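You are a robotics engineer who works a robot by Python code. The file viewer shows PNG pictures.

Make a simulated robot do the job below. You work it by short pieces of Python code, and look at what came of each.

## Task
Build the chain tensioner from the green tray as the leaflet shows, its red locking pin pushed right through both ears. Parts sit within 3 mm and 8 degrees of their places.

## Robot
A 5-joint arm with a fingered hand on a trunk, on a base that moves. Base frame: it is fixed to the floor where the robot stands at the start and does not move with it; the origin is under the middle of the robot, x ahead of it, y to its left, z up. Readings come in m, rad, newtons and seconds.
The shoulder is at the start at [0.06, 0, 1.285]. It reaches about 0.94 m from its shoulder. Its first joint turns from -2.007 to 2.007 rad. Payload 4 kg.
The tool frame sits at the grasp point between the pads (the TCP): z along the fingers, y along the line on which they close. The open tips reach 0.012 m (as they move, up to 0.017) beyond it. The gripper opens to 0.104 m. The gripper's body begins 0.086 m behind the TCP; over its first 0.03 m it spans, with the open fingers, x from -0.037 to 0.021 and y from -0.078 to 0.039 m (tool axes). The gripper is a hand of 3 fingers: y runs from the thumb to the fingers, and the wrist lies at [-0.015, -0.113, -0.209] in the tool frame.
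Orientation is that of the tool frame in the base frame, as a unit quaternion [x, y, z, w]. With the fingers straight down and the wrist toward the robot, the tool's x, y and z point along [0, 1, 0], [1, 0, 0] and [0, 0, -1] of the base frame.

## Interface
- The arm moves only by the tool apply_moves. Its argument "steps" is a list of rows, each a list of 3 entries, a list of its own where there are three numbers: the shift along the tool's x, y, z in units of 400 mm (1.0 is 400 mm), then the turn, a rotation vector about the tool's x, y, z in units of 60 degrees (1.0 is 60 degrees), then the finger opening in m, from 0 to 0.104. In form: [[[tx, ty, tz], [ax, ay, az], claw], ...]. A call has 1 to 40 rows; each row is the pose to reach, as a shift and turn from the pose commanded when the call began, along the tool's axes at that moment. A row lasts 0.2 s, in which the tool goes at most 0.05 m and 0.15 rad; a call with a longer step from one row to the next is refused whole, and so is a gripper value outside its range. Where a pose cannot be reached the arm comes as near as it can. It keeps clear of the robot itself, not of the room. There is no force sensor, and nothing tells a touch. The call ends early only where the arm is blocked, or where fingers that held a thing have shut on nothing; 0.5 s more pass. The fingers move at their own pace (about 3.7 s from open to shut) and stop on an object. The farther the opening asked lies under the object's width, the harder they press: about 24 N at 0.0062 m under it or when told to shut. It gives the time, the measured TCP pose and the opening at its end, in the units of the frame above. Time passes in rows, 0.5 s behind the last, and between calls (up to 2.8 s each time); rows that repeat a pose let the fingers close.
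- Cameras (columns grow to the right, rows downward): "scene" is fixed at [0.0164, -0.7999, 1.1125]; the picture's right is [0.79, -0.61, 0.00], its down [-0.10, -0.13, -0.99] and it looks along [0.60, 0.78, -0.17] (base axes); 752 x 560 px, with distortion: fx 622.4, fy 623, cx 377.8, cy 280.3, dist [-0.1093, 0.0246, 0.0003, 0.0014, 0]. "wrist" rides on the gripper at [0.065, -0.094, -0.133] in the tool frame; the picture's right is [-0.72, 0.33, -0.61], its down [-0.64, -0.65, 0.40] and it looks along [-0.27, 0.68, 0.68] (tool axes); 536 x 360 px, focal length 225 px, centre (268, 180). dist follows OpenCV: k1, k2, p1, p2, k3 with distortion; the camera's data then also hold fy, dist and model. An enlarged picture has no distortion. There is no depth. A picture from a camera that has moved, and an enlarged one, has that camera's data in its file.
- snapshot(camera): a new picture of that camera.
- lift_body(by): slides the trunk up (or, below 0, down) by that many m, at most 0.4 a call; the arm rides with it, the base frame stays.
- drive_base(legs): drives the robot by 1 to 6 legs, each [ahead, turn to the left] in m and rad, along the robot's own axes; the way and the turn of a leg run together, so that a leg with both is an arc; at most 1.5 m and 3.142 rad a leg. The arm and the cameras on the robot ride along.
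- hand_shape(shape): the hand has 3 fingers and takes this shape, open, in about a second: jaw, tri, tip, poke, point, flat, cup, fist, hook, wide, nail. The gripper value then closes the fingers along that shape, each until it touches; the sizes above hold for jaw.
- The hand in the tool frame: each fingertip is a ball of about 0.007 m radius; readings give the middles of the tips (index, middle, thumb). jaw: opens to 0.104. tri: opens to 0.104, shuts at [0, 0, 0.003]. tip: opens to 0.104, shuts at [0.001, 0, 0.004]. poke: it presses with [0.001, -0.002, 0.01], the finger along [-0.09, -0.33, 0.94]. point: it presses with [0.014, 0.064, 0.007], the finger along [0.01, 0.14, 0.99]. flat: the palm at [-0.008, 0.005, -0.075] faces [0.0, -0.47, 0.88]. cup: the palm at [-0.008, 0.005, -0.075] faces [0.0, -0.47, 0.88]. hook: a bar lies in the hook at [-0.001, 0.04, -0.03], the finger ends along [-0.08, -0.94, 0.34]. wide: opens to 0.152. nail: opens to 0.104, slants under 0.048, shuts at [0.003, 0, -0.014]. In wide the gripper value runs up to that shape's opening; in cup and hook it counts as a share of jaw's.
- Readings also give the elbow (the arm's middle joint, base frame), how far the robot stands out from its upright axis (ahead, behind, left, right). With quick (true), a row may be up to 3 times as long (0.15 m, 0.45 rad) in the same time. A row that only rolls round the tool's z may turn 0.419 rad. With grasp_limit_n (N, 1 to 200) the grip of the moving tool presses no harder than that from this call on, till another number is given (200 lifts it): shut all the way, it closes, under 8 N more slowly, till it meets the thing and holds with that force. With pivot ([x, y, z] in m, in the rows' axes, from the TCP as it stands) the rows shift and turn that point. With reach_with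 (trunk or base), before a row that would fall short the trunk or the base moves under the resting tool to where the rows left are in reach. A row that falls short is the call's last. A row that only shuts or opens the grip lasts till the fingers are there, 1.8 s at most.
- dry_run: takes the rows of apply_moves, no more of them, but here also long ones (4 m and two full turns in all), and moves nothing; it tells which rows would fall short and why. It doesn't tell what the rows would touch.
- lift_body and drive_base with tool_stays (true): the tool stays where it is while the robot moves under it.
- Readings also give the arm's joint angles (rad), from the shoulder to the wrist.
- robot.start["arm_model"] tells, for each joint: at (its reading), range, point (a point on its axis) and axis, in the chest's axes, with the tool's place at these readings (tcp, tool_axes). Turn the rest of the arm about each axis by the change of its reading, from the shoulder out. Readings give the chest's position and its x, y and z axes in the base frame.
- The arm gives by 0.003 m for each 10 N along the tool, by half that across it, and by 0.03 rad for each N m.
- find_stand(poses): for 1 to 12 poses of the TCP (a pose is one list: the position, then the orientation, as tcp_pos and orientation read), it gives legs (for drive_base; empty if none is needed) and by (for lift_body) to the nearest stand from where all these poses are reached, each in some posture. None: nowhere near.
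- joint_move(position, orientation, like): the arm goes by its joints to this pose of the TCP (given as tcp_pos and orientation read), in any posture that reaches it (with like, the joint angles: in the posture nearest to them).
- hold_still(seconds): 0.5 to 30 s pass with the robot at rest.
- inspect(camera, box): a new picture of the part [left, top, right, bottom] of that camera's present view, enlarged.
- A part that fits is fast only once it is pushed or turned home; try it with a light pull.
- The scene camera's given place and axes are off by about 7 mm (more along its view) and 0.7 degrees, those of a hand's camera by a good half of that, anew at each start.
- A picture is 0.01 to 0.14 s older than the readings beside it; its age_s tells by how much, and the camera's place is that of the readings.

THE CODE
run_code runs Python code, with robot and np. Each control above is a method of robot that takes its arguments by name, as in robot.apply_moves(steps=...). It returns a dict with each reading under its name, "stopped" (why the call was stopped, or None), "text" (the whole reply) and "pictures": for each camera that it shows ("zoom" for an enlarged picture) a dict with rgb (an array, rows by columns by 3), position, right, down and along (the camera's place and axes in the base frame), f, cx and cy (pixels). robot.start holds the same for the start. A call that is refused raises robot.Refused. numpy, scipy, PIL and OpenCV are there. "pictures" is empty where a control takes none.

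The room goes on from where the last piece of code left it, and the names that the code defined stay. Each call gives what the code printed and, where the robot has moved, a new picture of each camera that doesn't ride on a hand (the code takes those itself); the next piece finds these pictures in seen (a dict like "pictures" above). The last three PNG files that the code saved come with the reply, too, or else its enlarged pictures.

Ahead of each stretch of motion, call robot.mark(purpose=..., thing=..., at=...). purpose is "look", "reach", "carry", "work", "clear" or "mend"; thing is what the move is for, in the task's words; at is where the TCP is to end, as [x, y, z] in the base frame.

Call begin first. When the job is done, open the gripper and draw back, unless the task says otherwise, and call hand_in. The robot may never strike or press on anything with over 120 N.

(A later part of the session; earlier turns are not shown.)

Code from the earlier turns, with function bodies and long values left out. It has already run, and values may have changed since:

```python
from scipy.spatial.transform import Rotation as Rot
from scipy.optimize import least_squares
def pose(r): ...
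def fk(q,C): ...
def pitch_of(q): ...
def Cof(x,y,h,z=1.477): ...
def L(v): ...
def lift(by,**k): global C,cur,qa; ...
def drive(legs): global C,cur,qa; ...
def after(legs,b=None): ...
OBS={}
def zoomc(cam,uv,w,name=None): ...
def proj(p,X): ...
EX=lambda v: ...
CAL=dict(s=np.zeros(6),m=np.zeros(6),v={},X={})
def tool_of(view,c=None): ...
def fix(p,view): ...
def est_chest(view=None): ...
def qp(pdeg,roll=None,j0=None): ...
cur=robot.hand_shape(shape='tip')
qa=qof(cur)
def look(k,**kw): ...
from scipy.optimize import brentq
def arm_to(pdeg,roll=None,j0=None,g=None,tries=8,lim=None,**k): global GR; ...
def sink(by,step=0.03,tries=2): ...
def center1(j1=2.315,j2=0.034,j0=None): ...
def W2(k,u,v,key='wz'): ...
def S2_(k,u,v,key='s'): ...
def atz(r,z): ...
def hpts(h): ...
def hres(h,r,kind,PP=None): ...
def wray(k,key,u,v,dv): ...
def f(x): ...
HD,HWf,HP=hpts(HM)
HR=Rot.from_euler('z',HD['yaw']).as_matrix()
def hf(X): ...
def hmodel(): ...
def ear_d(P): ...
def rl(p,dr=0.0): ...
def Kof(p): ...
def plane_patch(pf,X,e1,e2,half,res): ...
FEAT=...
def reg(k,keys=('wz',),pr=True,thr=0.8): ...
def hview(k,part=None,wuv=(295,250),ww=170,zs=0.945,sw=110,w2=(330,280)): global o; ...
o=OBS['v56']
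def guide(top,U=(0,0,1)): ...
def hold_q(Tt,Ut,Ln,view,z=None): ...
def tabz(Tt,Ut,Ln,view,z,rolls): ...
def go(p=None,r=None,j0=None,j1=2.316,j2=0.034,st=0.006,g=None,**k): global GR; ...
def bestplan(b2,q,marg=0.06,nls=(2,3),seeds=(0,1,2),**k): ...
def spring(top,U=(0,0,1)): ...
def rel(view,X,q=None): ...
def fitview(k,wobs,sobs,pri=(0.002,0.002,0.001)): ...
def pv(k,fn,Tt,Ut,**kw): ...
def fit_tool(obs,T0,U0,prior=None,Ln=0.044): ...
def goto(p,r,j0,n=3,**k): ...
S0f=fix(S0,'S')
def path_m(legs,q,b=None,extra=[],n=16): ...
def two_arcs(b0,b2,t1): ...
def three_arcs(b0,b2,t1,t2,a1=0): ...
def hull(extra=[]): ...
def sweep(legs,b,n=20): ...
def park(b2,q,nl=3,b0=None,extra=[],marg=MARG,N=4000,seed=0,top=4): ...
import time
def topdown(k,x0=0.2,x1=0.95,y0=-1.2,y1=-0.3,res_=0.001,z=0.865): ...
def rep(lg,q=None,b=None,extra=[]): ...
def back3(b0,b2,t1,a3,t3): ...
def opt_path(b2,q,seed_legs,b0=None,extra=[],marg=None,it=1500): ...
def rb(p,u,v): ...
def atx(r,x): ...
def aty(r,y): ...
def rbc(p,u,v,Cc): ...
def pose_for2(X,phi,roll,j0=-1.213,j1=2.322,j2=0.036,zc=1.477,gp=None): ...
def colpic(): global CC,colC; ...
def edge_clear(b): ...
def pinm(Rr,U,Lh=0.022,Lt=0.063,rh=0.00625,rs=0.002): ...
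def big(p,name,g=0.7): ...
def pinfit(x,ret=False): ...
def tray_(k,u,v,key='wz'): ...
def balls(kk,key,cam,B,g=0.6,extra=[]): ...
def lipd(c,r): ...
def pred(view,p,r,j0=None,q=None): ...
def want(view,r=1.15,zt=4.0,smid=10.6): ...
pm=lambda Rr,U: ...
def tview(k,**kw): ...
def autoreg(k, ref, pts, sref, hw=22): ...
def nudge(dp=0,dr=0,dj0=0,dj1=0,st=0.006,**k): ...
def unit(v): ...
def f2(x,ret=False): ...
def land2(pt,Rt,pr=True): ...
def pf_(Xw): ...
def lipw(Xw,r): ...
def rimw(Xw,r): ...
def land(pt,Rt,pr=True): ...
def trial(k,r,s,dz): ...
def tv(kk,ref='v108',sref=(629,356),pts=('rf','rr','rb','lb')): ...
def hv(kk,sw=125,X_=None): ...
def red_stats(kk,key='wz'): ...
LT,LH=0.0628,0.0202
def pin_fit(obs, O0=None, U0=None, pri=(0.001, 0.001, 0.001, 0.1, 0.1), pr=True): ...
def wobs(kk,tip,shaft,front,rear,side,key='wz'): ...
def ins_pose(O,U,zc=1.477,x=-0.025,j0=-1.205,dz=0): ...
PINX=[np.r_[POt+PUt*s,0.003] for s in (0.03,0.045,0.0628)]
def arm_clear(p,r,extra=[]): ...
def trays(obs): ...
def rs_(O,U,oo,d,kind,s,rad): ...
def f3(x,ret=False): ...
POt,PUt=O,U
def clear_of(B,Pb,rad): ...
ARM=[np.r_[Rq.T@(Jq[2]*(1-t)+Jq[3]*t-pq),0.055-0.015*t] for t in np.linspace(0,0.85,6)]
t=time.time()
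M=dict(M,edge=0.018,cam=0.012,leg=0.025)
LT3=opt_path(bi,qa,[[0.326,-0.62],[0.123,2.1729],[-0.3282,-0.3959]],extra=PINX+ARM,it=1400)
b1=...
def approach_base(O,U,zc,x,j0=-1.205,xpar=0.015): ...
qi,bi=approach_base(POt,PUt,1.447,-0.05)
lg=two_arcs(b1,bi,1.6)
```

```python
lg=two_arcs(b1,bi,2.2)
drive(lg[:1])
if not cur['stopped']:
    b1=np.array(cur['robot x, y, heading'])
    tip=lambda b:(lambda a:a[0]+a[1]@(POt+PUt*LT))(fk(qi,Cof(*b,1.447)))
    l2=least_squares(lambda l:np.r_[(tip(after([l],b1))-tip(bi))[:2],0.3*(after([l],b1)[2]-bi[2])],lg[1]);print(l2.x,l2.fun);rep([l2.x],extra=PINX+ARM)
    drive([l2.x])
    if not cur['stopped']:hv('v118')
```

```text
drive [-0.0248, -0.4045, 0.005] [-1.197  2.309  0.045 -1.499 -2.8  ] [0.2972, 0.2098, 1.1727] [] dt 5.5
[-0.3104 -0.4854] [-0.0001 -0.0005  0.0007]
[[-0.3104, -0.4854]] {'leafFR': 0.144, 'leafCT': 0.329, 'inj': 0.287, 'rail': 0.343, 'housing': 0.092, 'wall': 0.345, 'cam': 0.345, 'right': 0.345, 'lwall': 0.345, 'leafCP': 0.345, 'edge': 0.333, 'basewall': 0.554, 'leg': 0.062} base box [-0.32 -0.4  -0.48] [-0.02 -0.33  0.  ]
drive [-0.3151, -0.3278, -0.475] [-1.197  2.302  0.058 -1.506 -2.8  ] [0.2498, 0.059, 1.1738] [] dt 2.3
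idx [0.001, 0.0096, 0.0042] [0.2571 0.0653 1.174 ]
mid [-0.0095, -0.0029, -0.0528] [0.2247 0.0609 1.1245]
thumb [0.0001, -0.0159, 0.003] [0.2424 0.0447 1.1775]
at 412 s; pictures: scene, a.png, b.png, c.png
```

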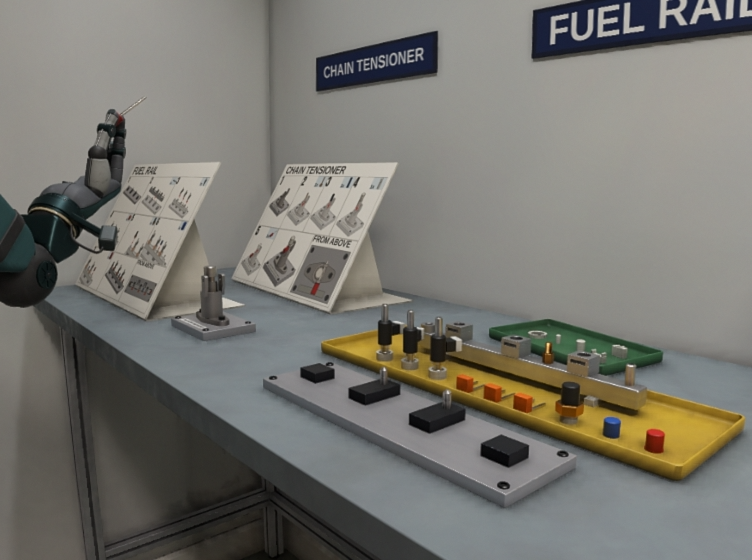

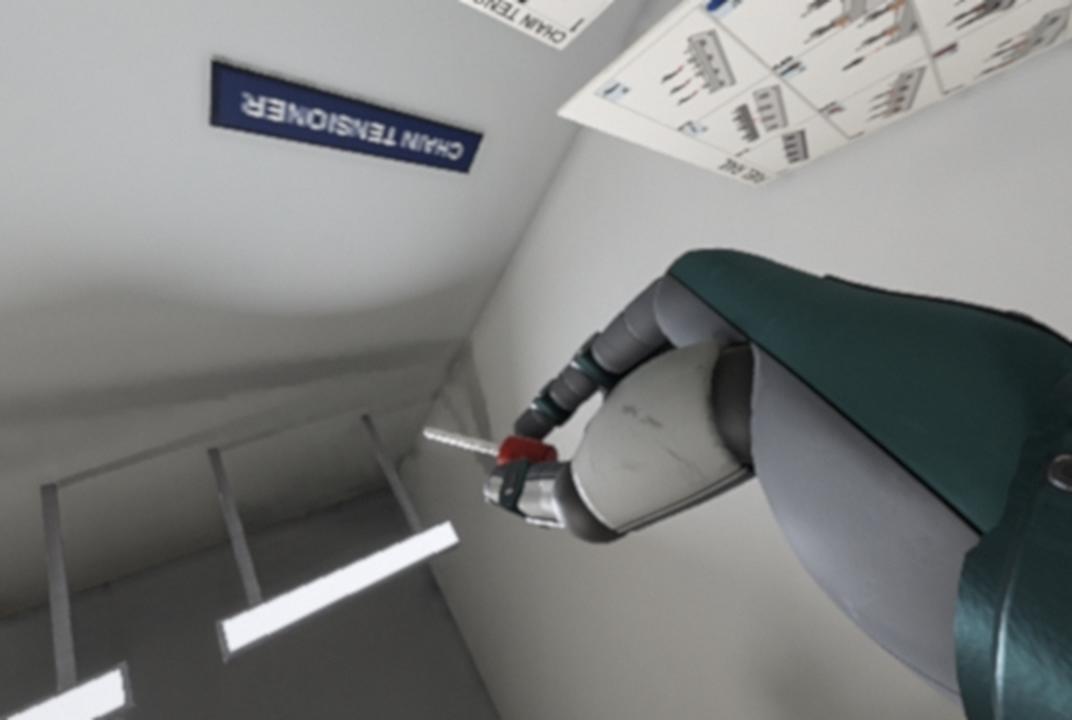

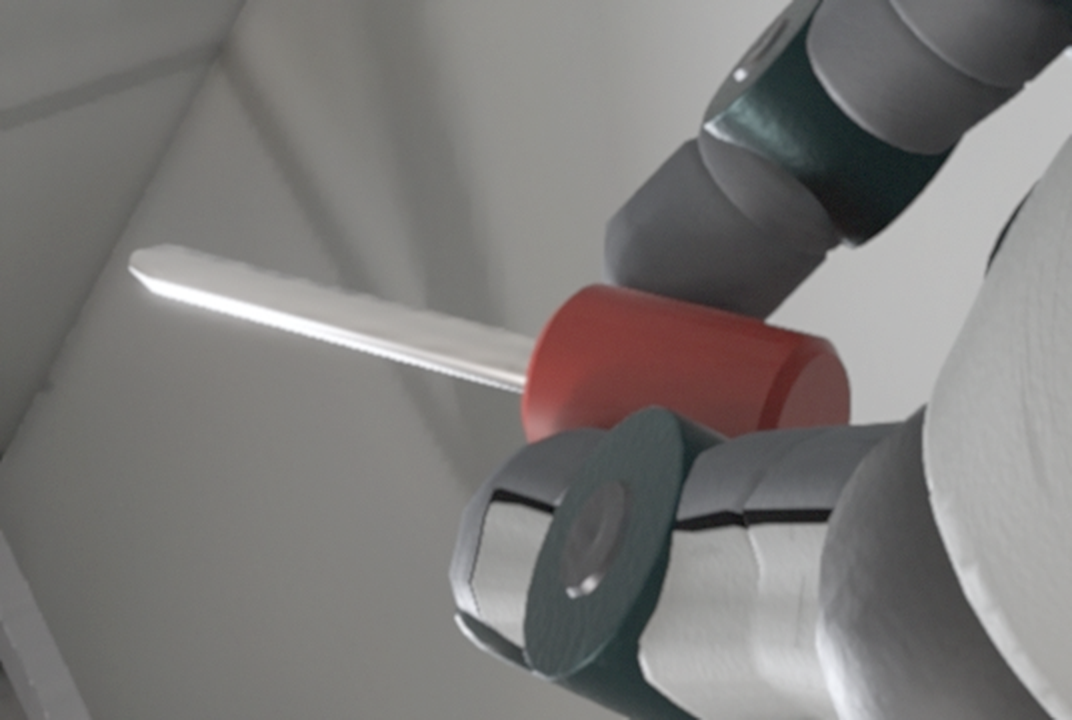

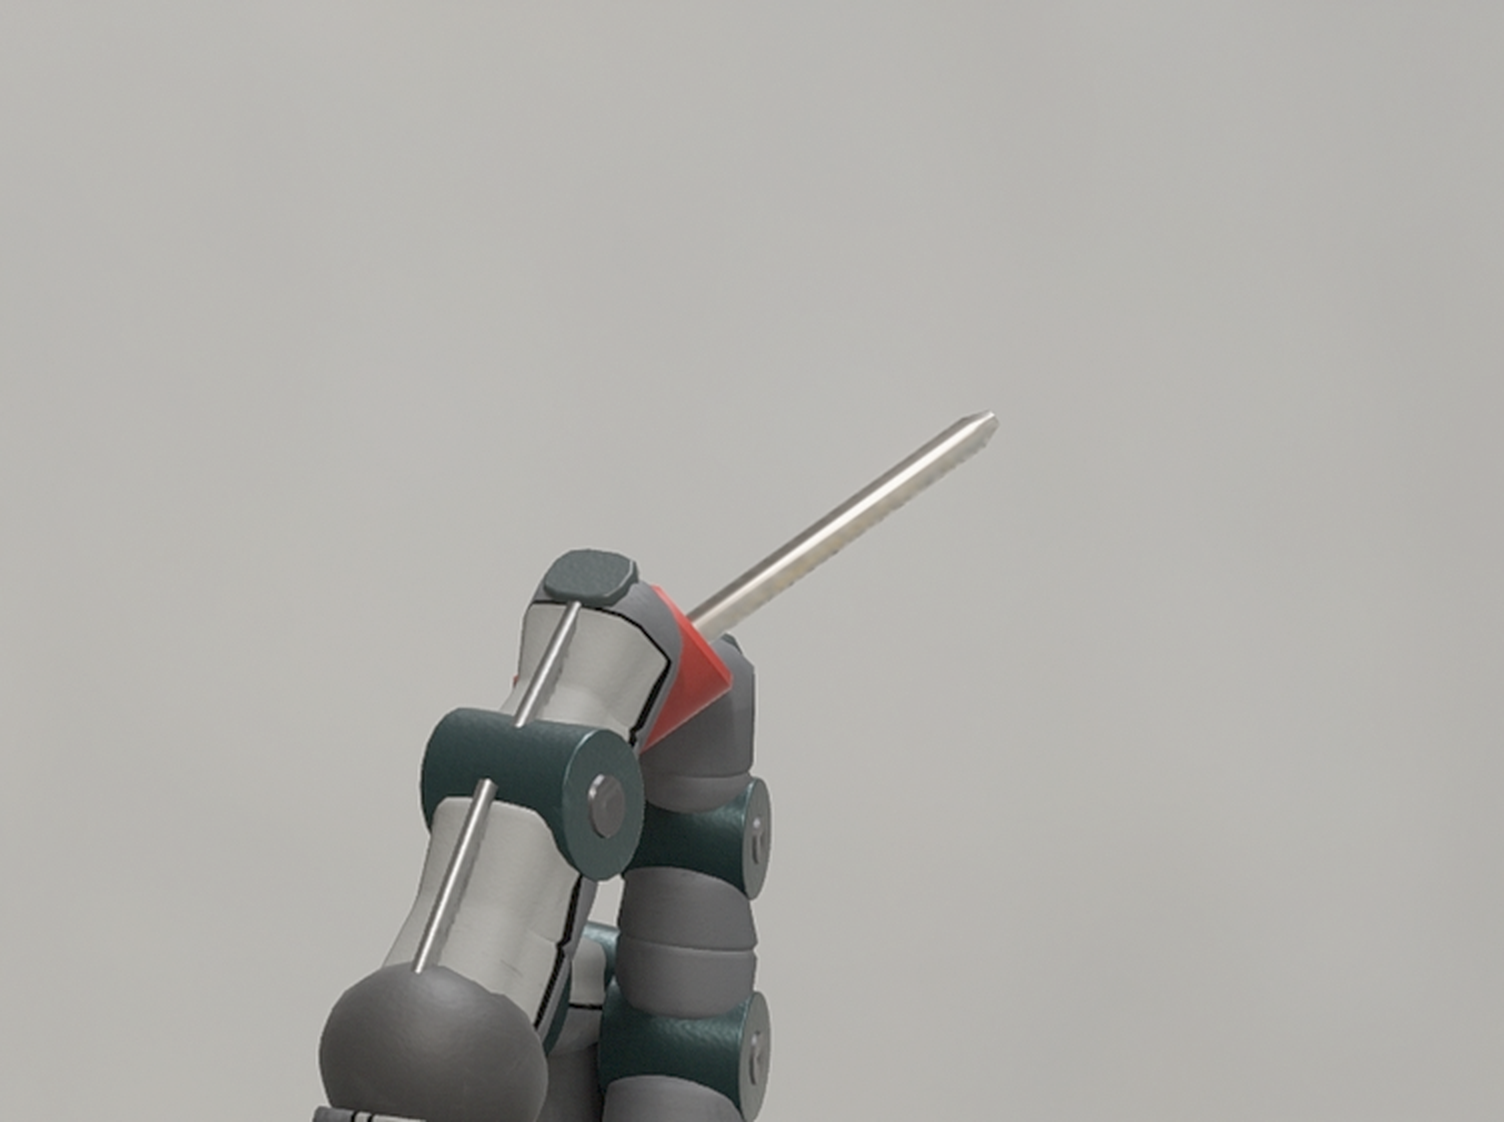

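```python
qi,bi=approach_base(POt,PUt,1.462,-0.045);print(qi,np.degrees(pitch_of(qi)),bi)
def pin_h(pt,Rt,O=None,U=None):
    O=POt if O is None else O;U=PUt if U is None else U;T=hf(pt+Rt@(O+U*LT));u=(Rt@U)@HR
    print(' tip x %.1f dy %.2f dz %.2f | yaw %.2f tilt %.2f'%(T[0]*1e3,T[1]*1e3+9.3,T[2]*1e3-942.2,np.degrees(np.arctan2(u[1],u[0])),np.degrees(np.arcsin(u[2]))));return T,u
pin_h(*pred('v118',17.3,-2.88,-1.2))
if arm_clear(17.3,-2.88,PINX)>0.012:
    ok=arm_to(17.3,-2.88,-1.2,st=0.026,sr=0.056,tries=3)
def iv(kk,sw=125):
    global o
    pt,Rt=pose(cur);wp=robot.snapshot(camera='wrist')['pictures']['wrist'];uh=proj(wp,HWf(-0.012,-0.0093,0.9422))
    o=look(kk,wuv=(225,212),ww=130,suv=proj(S0f,HWf(-0.03,-0.0093,0.935)),sw=sw);o['w2']=zoomc('wrist',proj(wp,HWf(-0.005,-0.005,0.90)),220);o['w3']=zoomc('wrist',uh,90)
    big(o['w2'],'a.png',0.6);big(o['wz'],'b.png',0.6);big(o['s'],'c.png',0.6);pin_h(*tool_of(kk))
iv('v119')
```

```text
[-1.205   2.314   0.038  -0.479  -2.8766] 17.317116242978702 [-0.3248 -0.3185 -0.502 ]
 tip x -46.7 dy 1.41 dz 14.43 | yaw -3.21 tilt 0.08
{'leafFR': 0.136, 'housing': 0.025}
  rows 40 ok dj -0.008..0.002 bad 0 want -0.0003 use -0.0003 d -0.00060
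[-1.201  2.311  0.04  -0.991 -2.841] pitch -12.1 [0.2981, 0.1036, 1.0766] 0.0089 ["stopped in row 22: the arm was blocked (arm near the robot's body); the commanded pose is now the measured one"]
  rows 20 ok dj -0.003..0.008 bad 0 want -0.0001 use 0.0000 d -0.00019
[-1.201  2.311  0.04  -0.991 -2.841] pitch -12.1 [0.2979, 0.1033, 1.0767] 0.0089 ["stopped in row 1: the arm was blocked (arm near the robot's body); the commanded pose is now the measured one"]
  rows 20 ok dj 0.001..0.008 bad 0 want -0.0001 use 0.0040 d -0.00019
[-1.199  2.313  0.04  -0.483 -2.883] pitch 17.1 [0.3042, 0.1098, 0.9574] 0.0089 []
 tip x -46.3 dy -0.81 dz 15.72 | yaw -3.29 tilt 0.30
at 422 s; pictures: scene, a.png, b.png, c.png
```

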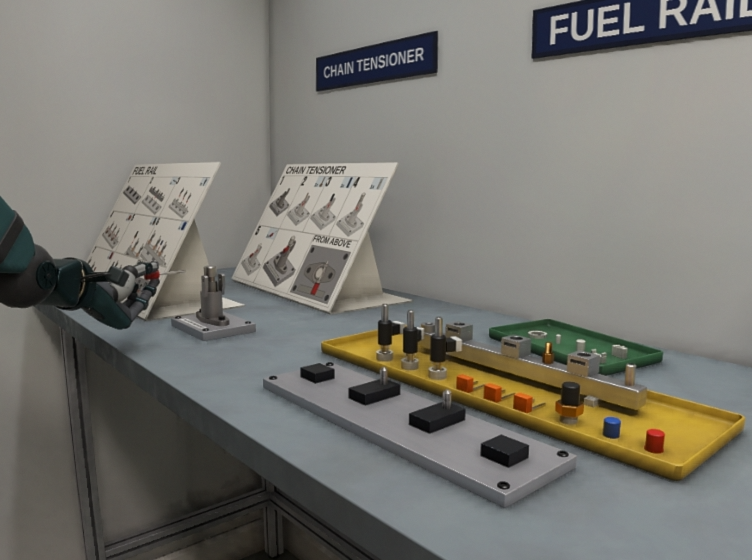

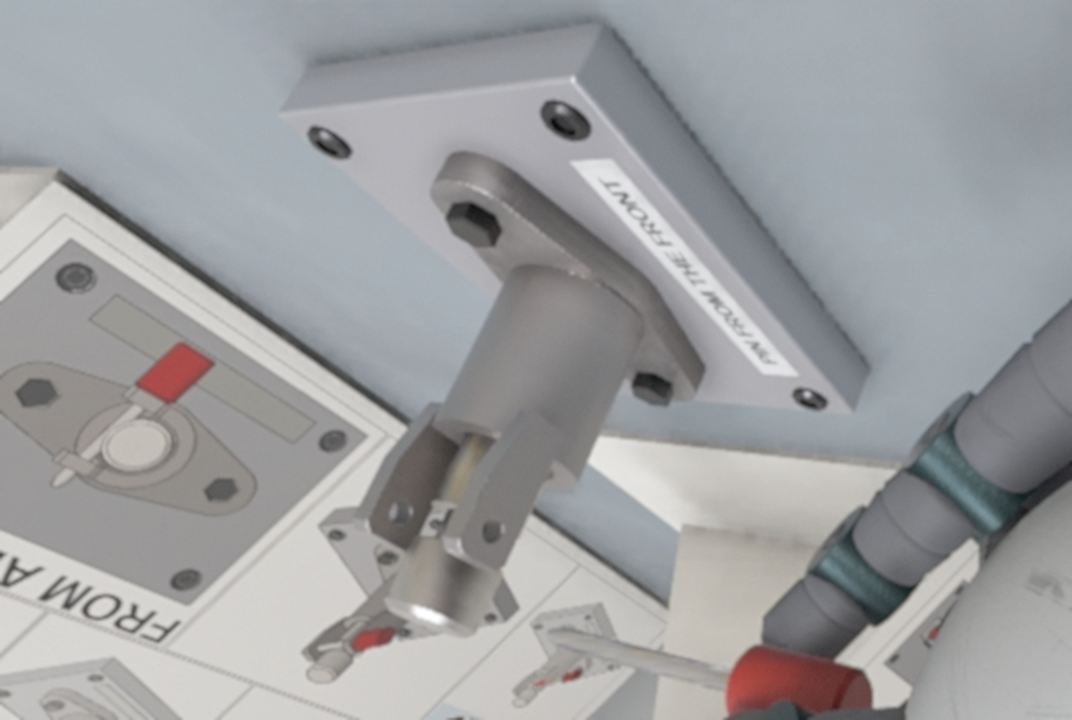

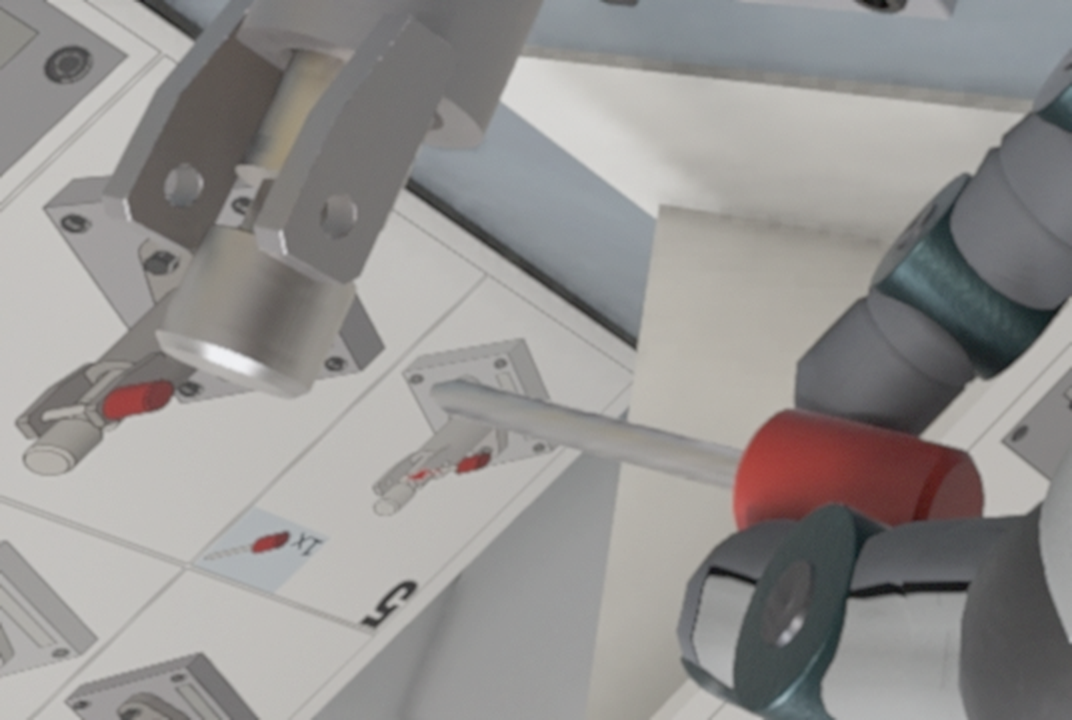

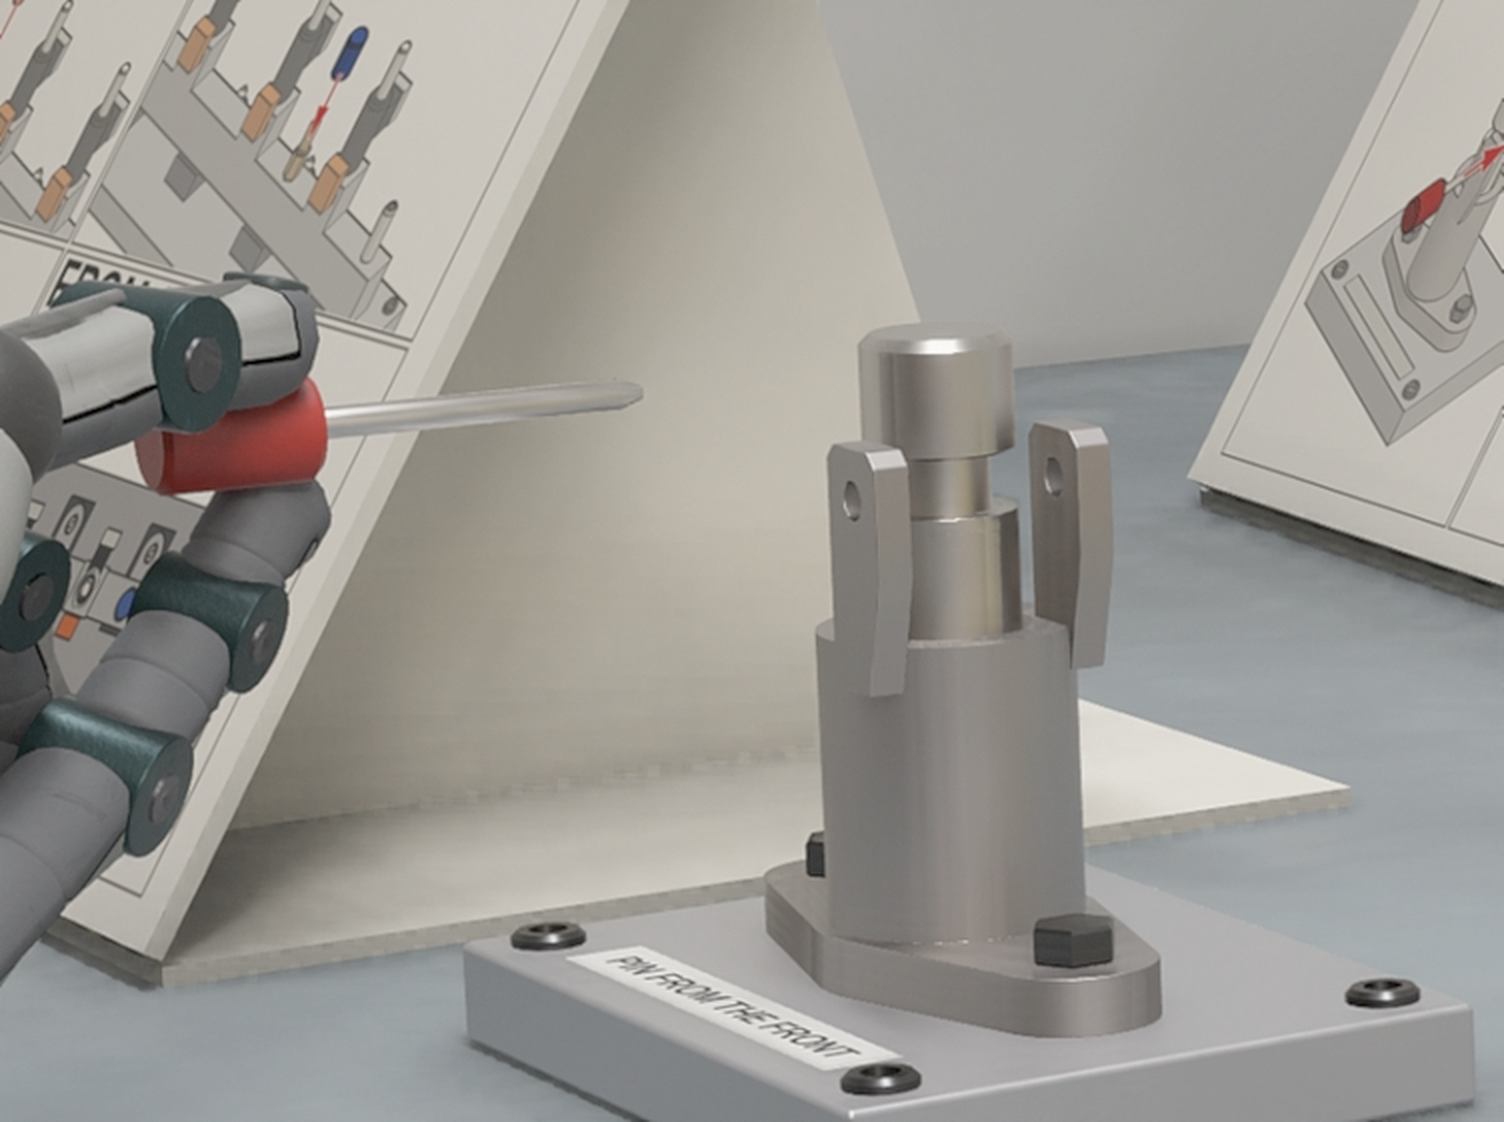

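```python
print({n:hf(v).round(4) for n,v in HP.items()},HD)
print({n:(hf(v[0]).round(4),v[3],v[4]) for n,v in FEAT.items()})
k='v119'
for n,v in HP.items():print(n,(proj(fix(o['w2'],k),v)+.5)*2-.5,(proj(fix(o['wz'],k),v)+.5)*2-.5,(proj(fix(o['s'],'S'),v)+.5)*2-.5)
o['w4']=zoomc('wrist',proj(o['w'],HWf(-0.01,-0.015,0.875)),130)
big(o['w4'],'a.png',0.8);big(o['w3'],'b.png',0.8)
```

```text
{'FL': array([-0.036 ,  0.0509,  0.8761]), 'FR': array([-0.036 , -0.0509,  0.8761]), 'RR': array([ 0.036 , -0.0509,  0.8761]), 'RL': array([0.036 , 0.0509, 0.8761]), 'h1': array([-0.0169, -0.0093,  0.9422]), 'h2': array([ 0.0121, -0.0093,  0.9422]), 'bR': array([-0.    , -0.0338,  0.887 ]), 'bL': array([0.    , 0.0338, 0.887 ]), 'ebr': array([-0.0169, -0.0119,  0.9165]), 'ebl': array([-0.0169, -0.0024,  0.9165]), 'ek': array([-0.0169, -0.016 ,  0.9325]), 'ebr_i': array([-0.0121, -0.0119,  0.9165]), 'e2br': array([ 0.0121, -0.0119,  0.9165]), 'e2br_o': array([ 0.0169, -0.0119,  0.9165])} {'x': np.float64(0.4014770350949665), 'y': np.float64(0.12522833547421458), 'yaw': np.float64(0.06664675600345041), 'zt': np.float64(0.9222896714316762), 'Ro': np.float64(0.01674825755789353), 'Rc': np.float64(0.011492487633562934), 'Rb': np.float64(0.010245676511844853), 'dc': np.float64(0.0016306445816191605), 'zh': np.float64(0.9422469299390218), 'ey': np.float64(-0.009251254558133722), 'eo': np.float64(0.016896523162628893), 'ei': np.float64(0.012138388820772896), 'sx': np.float64(0.03595277533467231), 'sy': np.float64(0.05094600880347418), 'zs': np.float64(0.8761421140694456), 'by': np.float64(0.03382137807714562), 'zb': np.float64(0.8869611064674401), 'zeb': np.float64(0.916468682992646), 'eyr': np.float64(-0.011878635835704362), 'eyl': np.float64(-0.0024491195375876715), 'zk': np.float64(0.9325281133412363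), 'eyk': np.float64(-0.015985271504281123)}
{'h1': (array([-0.0169, -0.0093,  0.9422]), 0.004, 'w3'), 'bR': (array([-0.    , -0.0338,  0.887 ]), 0.006, 'w2'), 'bL': (array([0.    , 0.0338, 0.887 ]), 0.006, 'w2'), 'FR': (array([-0.036 , -0.0509,  0.8761]), 0.006, 'w2'), 'RL': (array([0.036 , 0.0509, 0.8761]), 0.006, 'w2'), 'lab0': (array([-0.033 , -0.0269,  0.8752]), 0.006, 'w2'), 'lab1': (array([-0.0325, -0.0077,  0.8752]), 0.006, 'w2'), 'lab2': (array([-0.0314,  0.0123,  0.8752]), 0.006, 'w2')}
FL [799.5813 404.6529] [858.6948   2.3129] [548.2294 928.8978]
FR [549.2745 125.8655] [ 434.4365 -470.2184] [ 881.9879 1071.9122]
RR [312.8762 146.3777] [  33.7527 -435.4513] [1383.5339  985.4633]
RL [592.287  386.4815] [507.3407 -28.4867] [1028.4797  855.0763]
h1 [478.1673 534.0564] [313.9133 221.6457] [853.0436 500.5633]
h2 [386.2686 515.6671] [158.1493 190.4766] [1055.3089  476.8572]
bR [456.6045 234.3225] [ 277.3653 -286.389 ] [1074.0852  923.5622]
bL [638.9687 397.7072] [586.464   -9.4597] [844.8939 836.8234]
ebr [522.8139 415.6405] [389.5871  20.9364] [870.3091 695.2838]
ebl [551.3021 437.3251] [437.8732  57.6907] [838.4117 684.3064]
ek [476.1221 475.8839] [310.4468 123.0461] [879.2059 580.3321]
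ebr_i [506.8584 413.8529] [362.5434  17.9065] [903.8565 690.7192]
e2br [430.6402 405.3137] [233.3571   3.433 ] [1071.7156  667.8795]
e2br_o [416.6441 403.7457] [209.6344   0.7752] [1103.982   663.4892]
at 422 s; pictures: a.png, b.png
```

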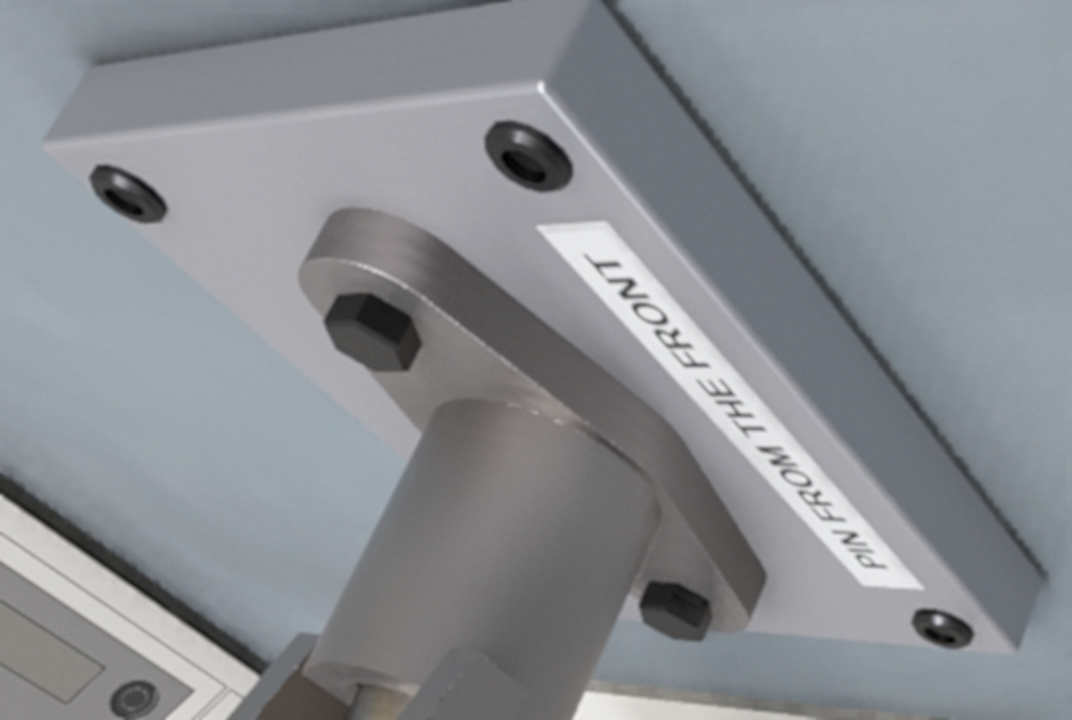

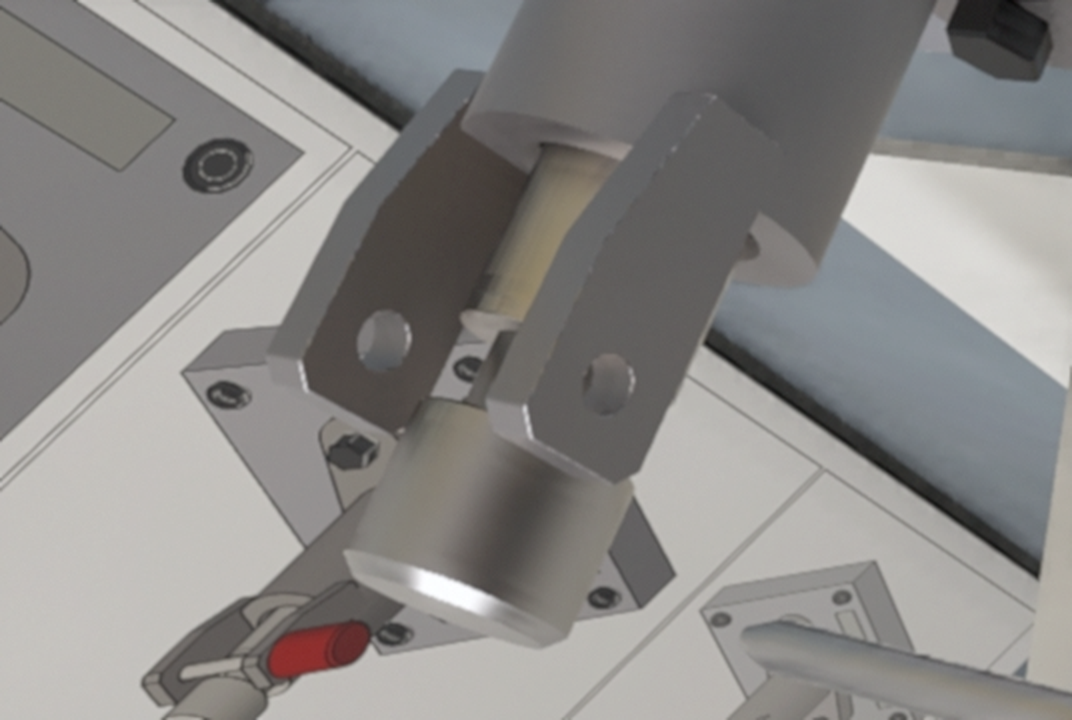

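```python
HQ=dict(HP)
for n in ('FL','FR','RR'):HQ[n]=HP[n]-[0,0,0.0009]
def ifit(k,hobs,pobs,O0=None,U0=None,pu=0.004,pp=0.0004,d0=None,prot=0.004):
    O0=POt if O0 is None else O0;U0=PUt if U0 is None else U0;tool_of(k);p0,R0=OBS[k]['nom'];d0=np.zeros(6) if d0 is None else d0
    e1=unit(np.cross([0,1,0],U0));e2=np.cross(U0,e1)
    def f(x,ret=False):
        d=x[:6];U=unit(U0+x[9]*e1+x[10]*e2);O=O0+U0*.013+x[6:9]-U*.013;pt,Rt=p0+d[:3],EX(d[3:])@R0;r=[]
        if ret:return O,U
        for n,key,u,v in hobs:oo,dd=wray(k,key,u,v,d);r+=list(np.cross(HQ[n]-oo,unit(dd))*(2 if n[0]=='h' else 1))
        for key,u,v,kind,s,rad in pobs:
            oo,dd=S2_(k,u,v,key) if key[0]=='s' else wray(k,key,u,v,d);r+=[1.5*a for a in rs_(pt+Rt@O,Rt@U,oo,unit(dd),kind,s,rad)]
        return np.r_[np.array(r)/0.00015,(d-d0)[:3]/0.003,(d-d0)[3:]/prot,x[6:9]/pp,x[9:]/pu]
    s=least_squares(f,np.r_[d0,np.zeros(5)],x_scale=1e-3);CAL['v'][k]=s.x[:6];O,U=f(s.x,True)
    cov=np.linalg.inv(s.jac.T@s.jac)
    print('res',(s.fun[:-11]*0.15).round(2));print('dv',s.x[:6],'dpin',s.x[6:],'sd',np.sqrt(np.diag(cov)));pin_h(*tool_of(k),O,U);return O,U
hob=[('FR','w4',529,156),('RR','w4',128,194),('FL','w4',943,629),('bR','w4',362,342),('bL','w4',672,621),('h1','w3',608,384),('h2','w3',384,341),('ebr','w3',716,96)]
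pob=[('w3',745,640,'c',LT,0),('s',641,392,'c',LT,0),('s',340,407,'s',0,.002),('s',340,437,'s',0,.002),('s',600,383,'s',0,.002),('s',600,413,'s',0,.002),('s',240,488,'s',0,.0069),('s',328,432,'r',LH-.001,.0069),('wz',790,410,'r',LH-.001,.0069),('wz',734,500,'r',LH-.001,.0069),('wz',984,497,'r',0,.006)]
O,U=ifit('v119',hob,pob)
O,U=ifit('v119',hob,pob,pu=0.02,pp=0.001)
```

```text
res [-0.14  0.22  0.06 -0.    0.03  0.03  0.16 -0.09  0.03 -0.39  0.04 -0.67 -0.1   0.14  0.13  0.04 -0.    0.13  0.14 -0.09  0.29 -0.02  0.06  0.11  0.15 -0.16
 -0.18  0.13  0.11  0.94 -0.1  -0.3  -0.37  0.09 -0.07  0.55  0.15  0.03  0.14]
dv [ 0.001  -0.0019  0.0018  0.0022 -0.0012 -0.0033] dpin [ 0.0001 -0.0007 -0.0005 -0.01    0.0085] sd [0.0001 0.0002 0.0001 0.0012 0.0008 0.0015 0.0001 0.0002 0.0002 0.0026 0.0019]
 tip x -45.9 dy -2.92 dz 17.82 | yaw -2.76 tilt 0.15
res [-0.05  0.11  0.04  0.05  0.02  0.13  0.18 -0.14 -0.04 -0.35 -0.   -0.64 -0.09  0.13  0.11 -0.01  0.01  0.01  0.07 -0.01  0.27 -0.01  0.04  0.07  0.13 -0.15
 -0.29  0.16  0.04  0.56 -0.13 -0.27 -0.35  0.07 -0.04  0.39  0.07  0.34  0.21]
dv [ 0.0013 -0.0017  0.0018  0.002  -0.0002 -0.0024] dpin [ 0.0009 -0.0018 -0.0021 -0.0252  0.0183] sd [0.0002 0.0002 0.0001 0.0012 0.0009 0.0015 0.0002 0.0003 0.0004 0.0035 0.0025]
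 tip x -46.5 dy -3.58 dz 17.92 | yaw -1.70 tilt -0.09
at 422 s; pictures: none, as the robot has not moved
```

```python
POt,PUt=ifit('v119',hob,pob,pu=0.005,pp=0.0004)
lift(-0.0175)
iv('v120')
```

```text
res [-0.13  0.21  0.06 -0.    0.03  0.04  0.16 -0.09  0.02 -0.39  0.04 -0.67 -0.1   0.14  0.13  0.04 -0.01  0.13  0.14 -0.09  0.28 -0.02  0.06  0.11  0.16 -0.17
 -0.24  0.13  0.1   0.89 -0.1  -0.3  -0.36  0.09 -0.06  0.51  0.14  0.03  0.12]
dv [ 0.001  -0.0019  0.0018  0.0021 -0.0012 -0.0033] dpin [ 0.0002 -0.0008 -0.0006 -0.0121  0.0099] sd [0.0001 0.0002 0.0001 0.0012 0.0009 0.0015 0.0001 0.0002 0.0002 0.0027 0.002 ]
 tip x -45.9 dy -2.88 dz 17.82 | yaw -2.62 tilt 0.12
lift -0.0175 [-1.199  2.313  0.04  -0.483 -2.883] [0.3042, 0.1097, 0.9574] [-0.3173, -0.3303, 1.478] [-0.991, -0.001] ["stopped: the arm was blocked (arm near the robot's body); the commanded pose is now the measured one"]
 tip x -46.7 dy -0.77 dz 16.02 | yaw -2.43 tilt 0.05
at 422 s; pictures: scene, a.png, b.png, c.png
```

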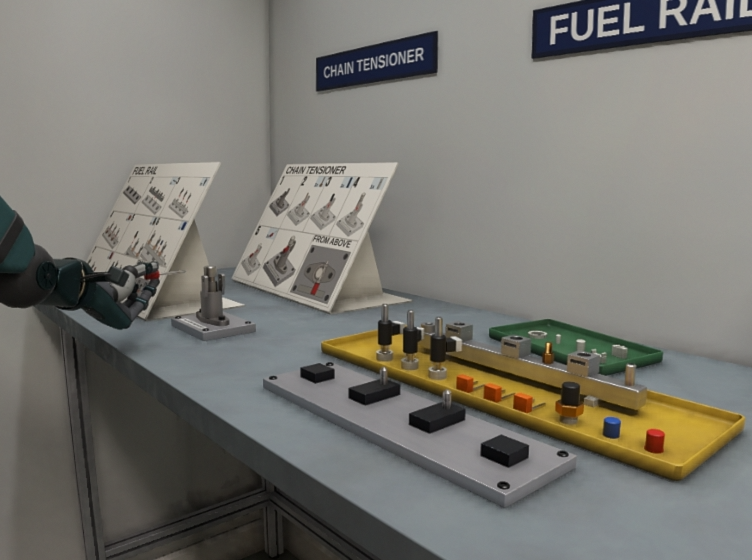

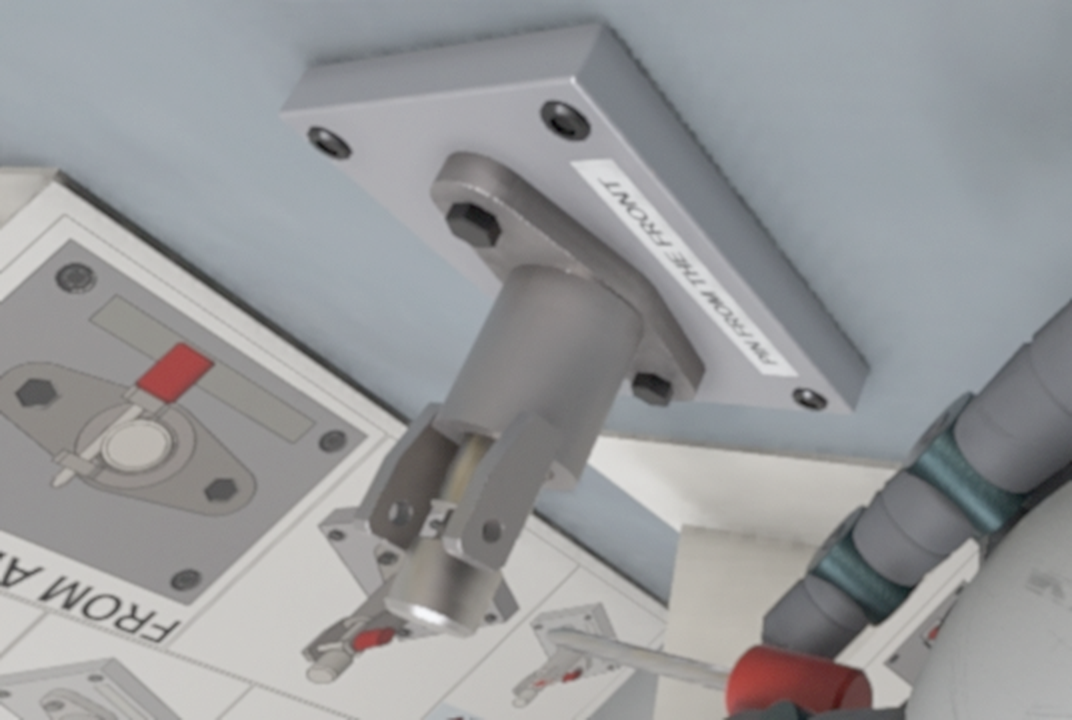

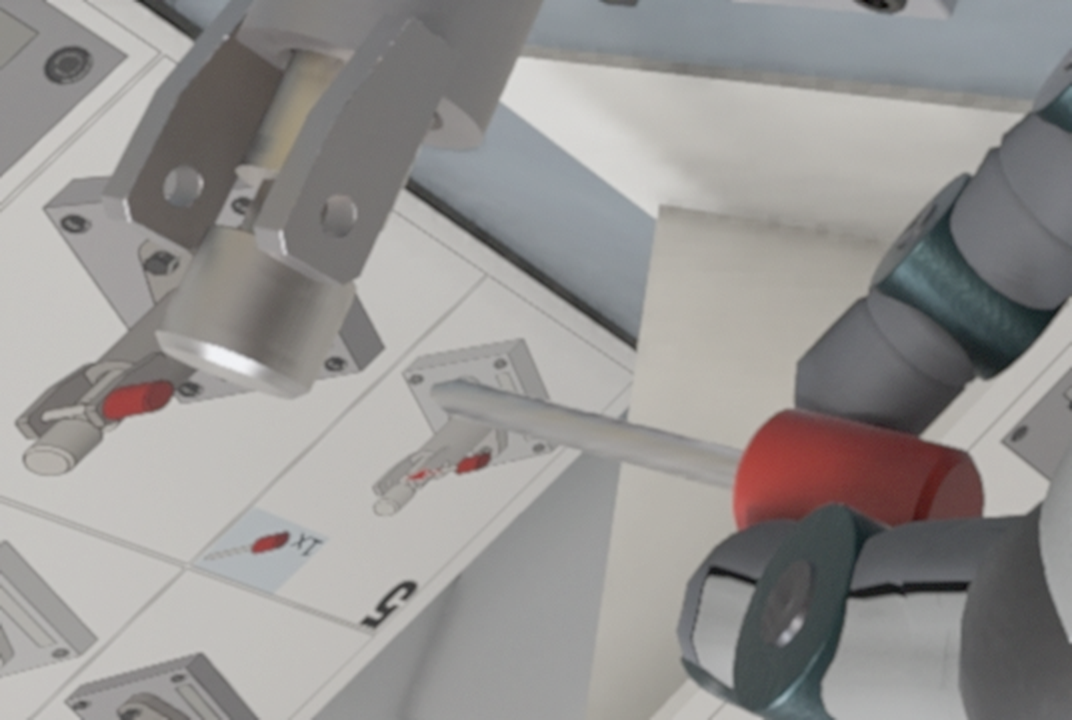

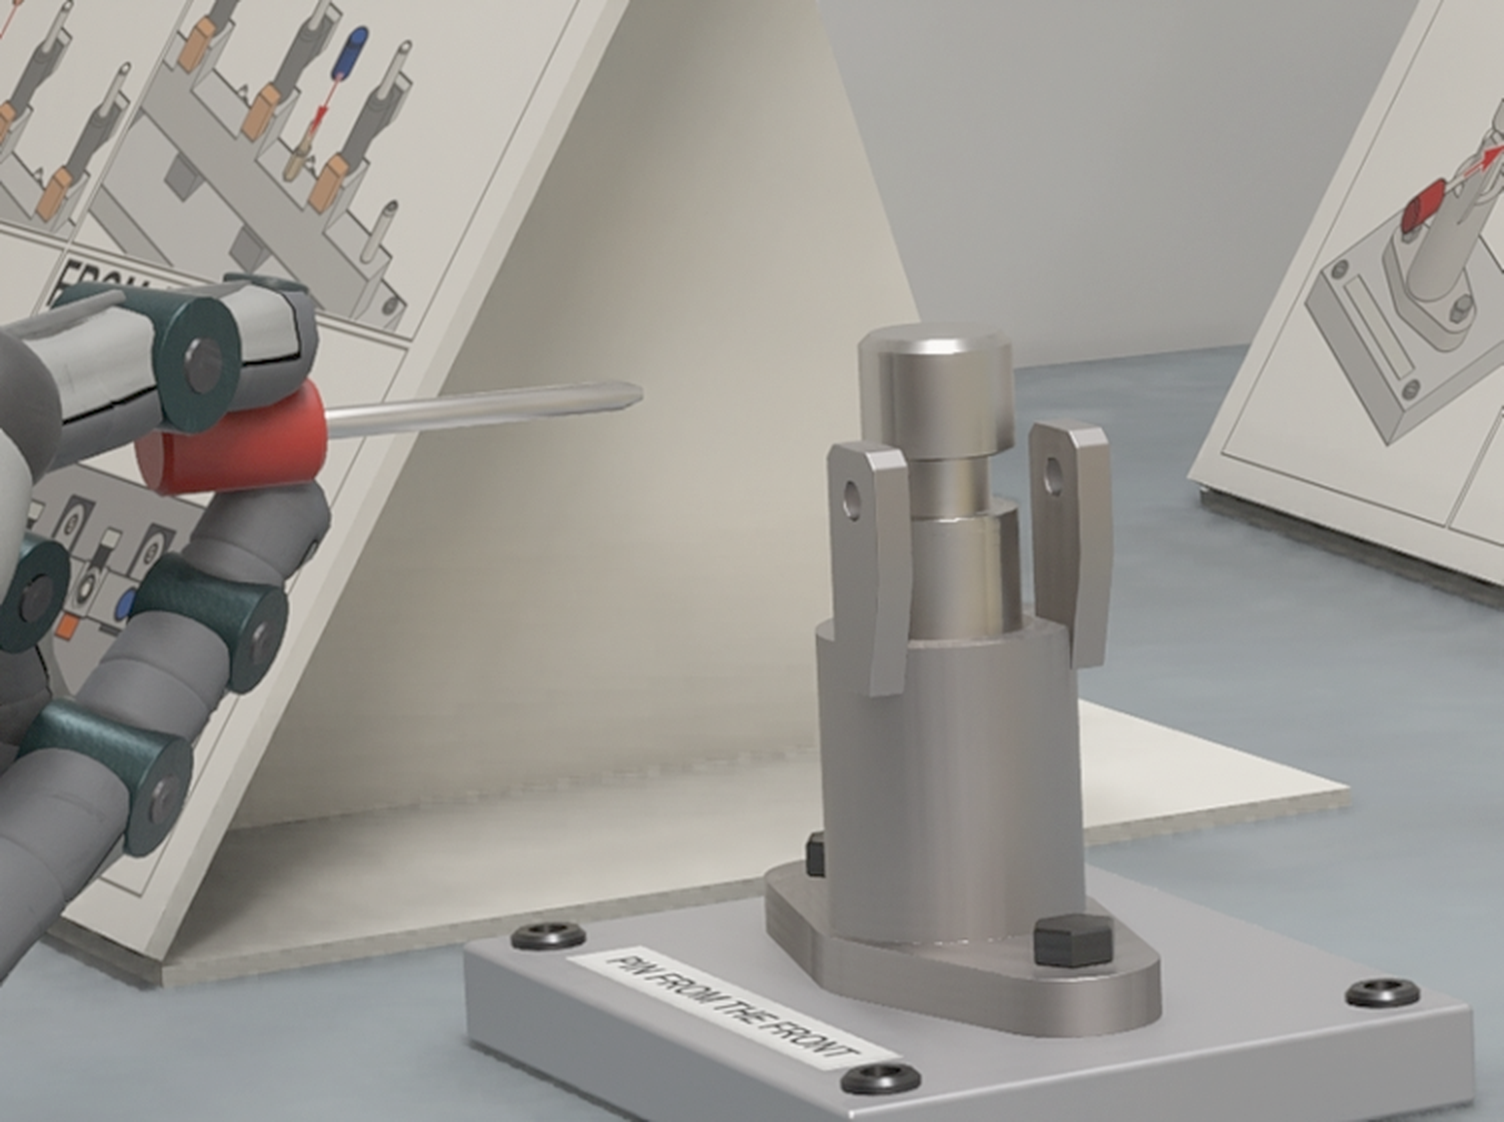

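```python
CAL['v']['v120']=np.r_[tool_of('v119')[0]-OBS['v120']['nom'][0],Rot.from_matrix(tool_of('v119')[1]@OBS['v120']['nom'][1].T).as_rotvec()]
TIP=lambda:POt+PUt*LT
def move_pred(view,lg,q=None):
    pp,R=pred(view,0,0,q=qa if q is None else q);Ce=est_chest(view);h0=np.arctan2(Ce[1][1,0],Ce[1][0,0]);b2=after([lg],(Ce[0][0],Ce[0][1],h0));Rz=Rot.from_euler('z',lg[1]).as_matrix()
    return np.r_[b2[:2],0]+Rz@(pp-np.r_[Ce[0][:2],0]),Rz@R
for p in (17.1,14,11.4,9):
    r=brentq(lambda r:(pred('v120',p,r)[1]@PUt)[2],-3.1,-2.5);print(p,r);pin_h(*pred('v120',p,r))
    lg=least_squares(lambda l:(lambda a:a[0]+a[1]@TIP())(move_pred('v120',l,qp(p,r)))[:2]-HP['h1'][:2],[0,0]).x;pin_h(*move_pred('v120',lg,qp(p,r)))
p=10.5;r=brentq(lambda r:(pred('v120',p,r)[1]@PUt)[2],-3.1,-2.5);T_,_=pin_h(*pred('v120',p,r))
go(p,r,-1.2,j1=2.317,j2=0.034,st=0.012)
if not cur['stopped']:
    ok=sink(0.9422-T_[2]+0.001,0.0215);print(ok)
```

```text
17.1 -2.878787085675932
 tip x -45.8 dy -3.06 dz 17.80 | yaw -2.69 tilt 0.00
 tip x -16.9 dy 0.05 dz 17.80 | yaw -0.20 tilt 0.00
14 -2.8131215779164025
 tip x -43.5 dy -4.80 dz 29.12 | yaw -3.70 tilt 0.00
 tip x -16.9 dy 0.05 dz 29.12 | yaw -1.18 tilt 0.00
11.4 -2.7602989478820956
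 tip x -42.0 dy -6.25 dz 38.59 | yaw -4.37 tilt -0.00
 tip x -16.9 dy 0.05 dz 38.59 | yaw -1.78 tilt -0.00
9 -2.712924401641572
 tip x -40.9 dy -7.58 dz 47.31 | yaw -4.85 tilt 0.00
 tip x -16.9 dy 0.05 dz 47.31 | yaw -2.19 tilt 0.00
 tip x -41.6 dy -6.75 dz 41.87 | yaw -4.56 tilt 0.00
[-1.201  2.318  0.035 -0.597 -2.749] pitch 10.6 [0.3069, 0.1098, 0.9797] 0.0089 []
lift -0.020433151849296782 [-1.201  2.316  0.035 -0.597 -2.749] [0.3071, 0.1101, 0.9795] [-0.3174, -0.3304, 1.478] [-0.991, -0.001] ["stopped: the arm was blocked (arm near the robot's body); the commanded pose is now the measured one"]
lift -0.013622101232864522 [-1.203  2.318  0.033 -0.595 -2.749] [0.3071, 0.1103, 0.9653] [-0.3186, -0.331, 1.4633] [-0.977, 0.013] []
lift -0.013433151849296783 [-1.203  2.323  0.019 -0.588 -2.749] [0.3067, 0.1102, 0.9653] [-0.3178, -0.3322, 1.4619] [-0.977, 0.013] ["stopped: the arm was blocked (arm near the robot's body); the commanded pose is now the measured one"]
False
at 427 s; pictures: scene
```

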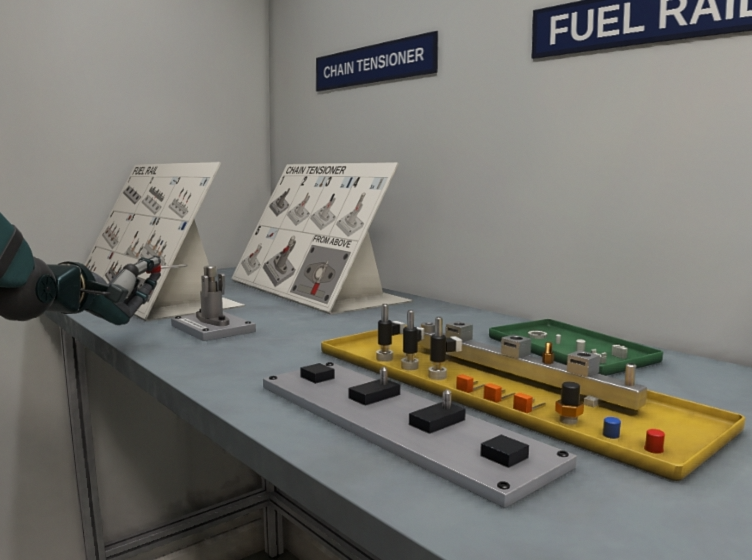

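```python
center1(2.315,0.036)
if not cur['stopped']:
    ok=sink(-0.0255,0.014,tries=3);print(ok)
iv('v121')
```

```text
[-1.203  2.314  0.038 -0.597 -2.749] pitch 10.6 [0.3061, 0.109, 0.966] 0.0089 []
lift -0.01275 [-1.203  2.314  0.038 -0.597 -2.749] [0.3072, 0.1109, 0.9529] [-0.3177, -0.3308, 1.451] [-0.964, 0.026] []
lift -0.0125 [-1.203  2.313  0.04  -0.599 -2.749] [0.3068, 0.112, 0.9419] [-0.3188, -0.3323, 1.44] [-0.951, 0.039] []
True
 tip x -44.6 dy -1.70 dz 2.10 | yaw -4.11 tilt 0.18
at 430 s; pictures: scene, a.png, b.png, c.png
```

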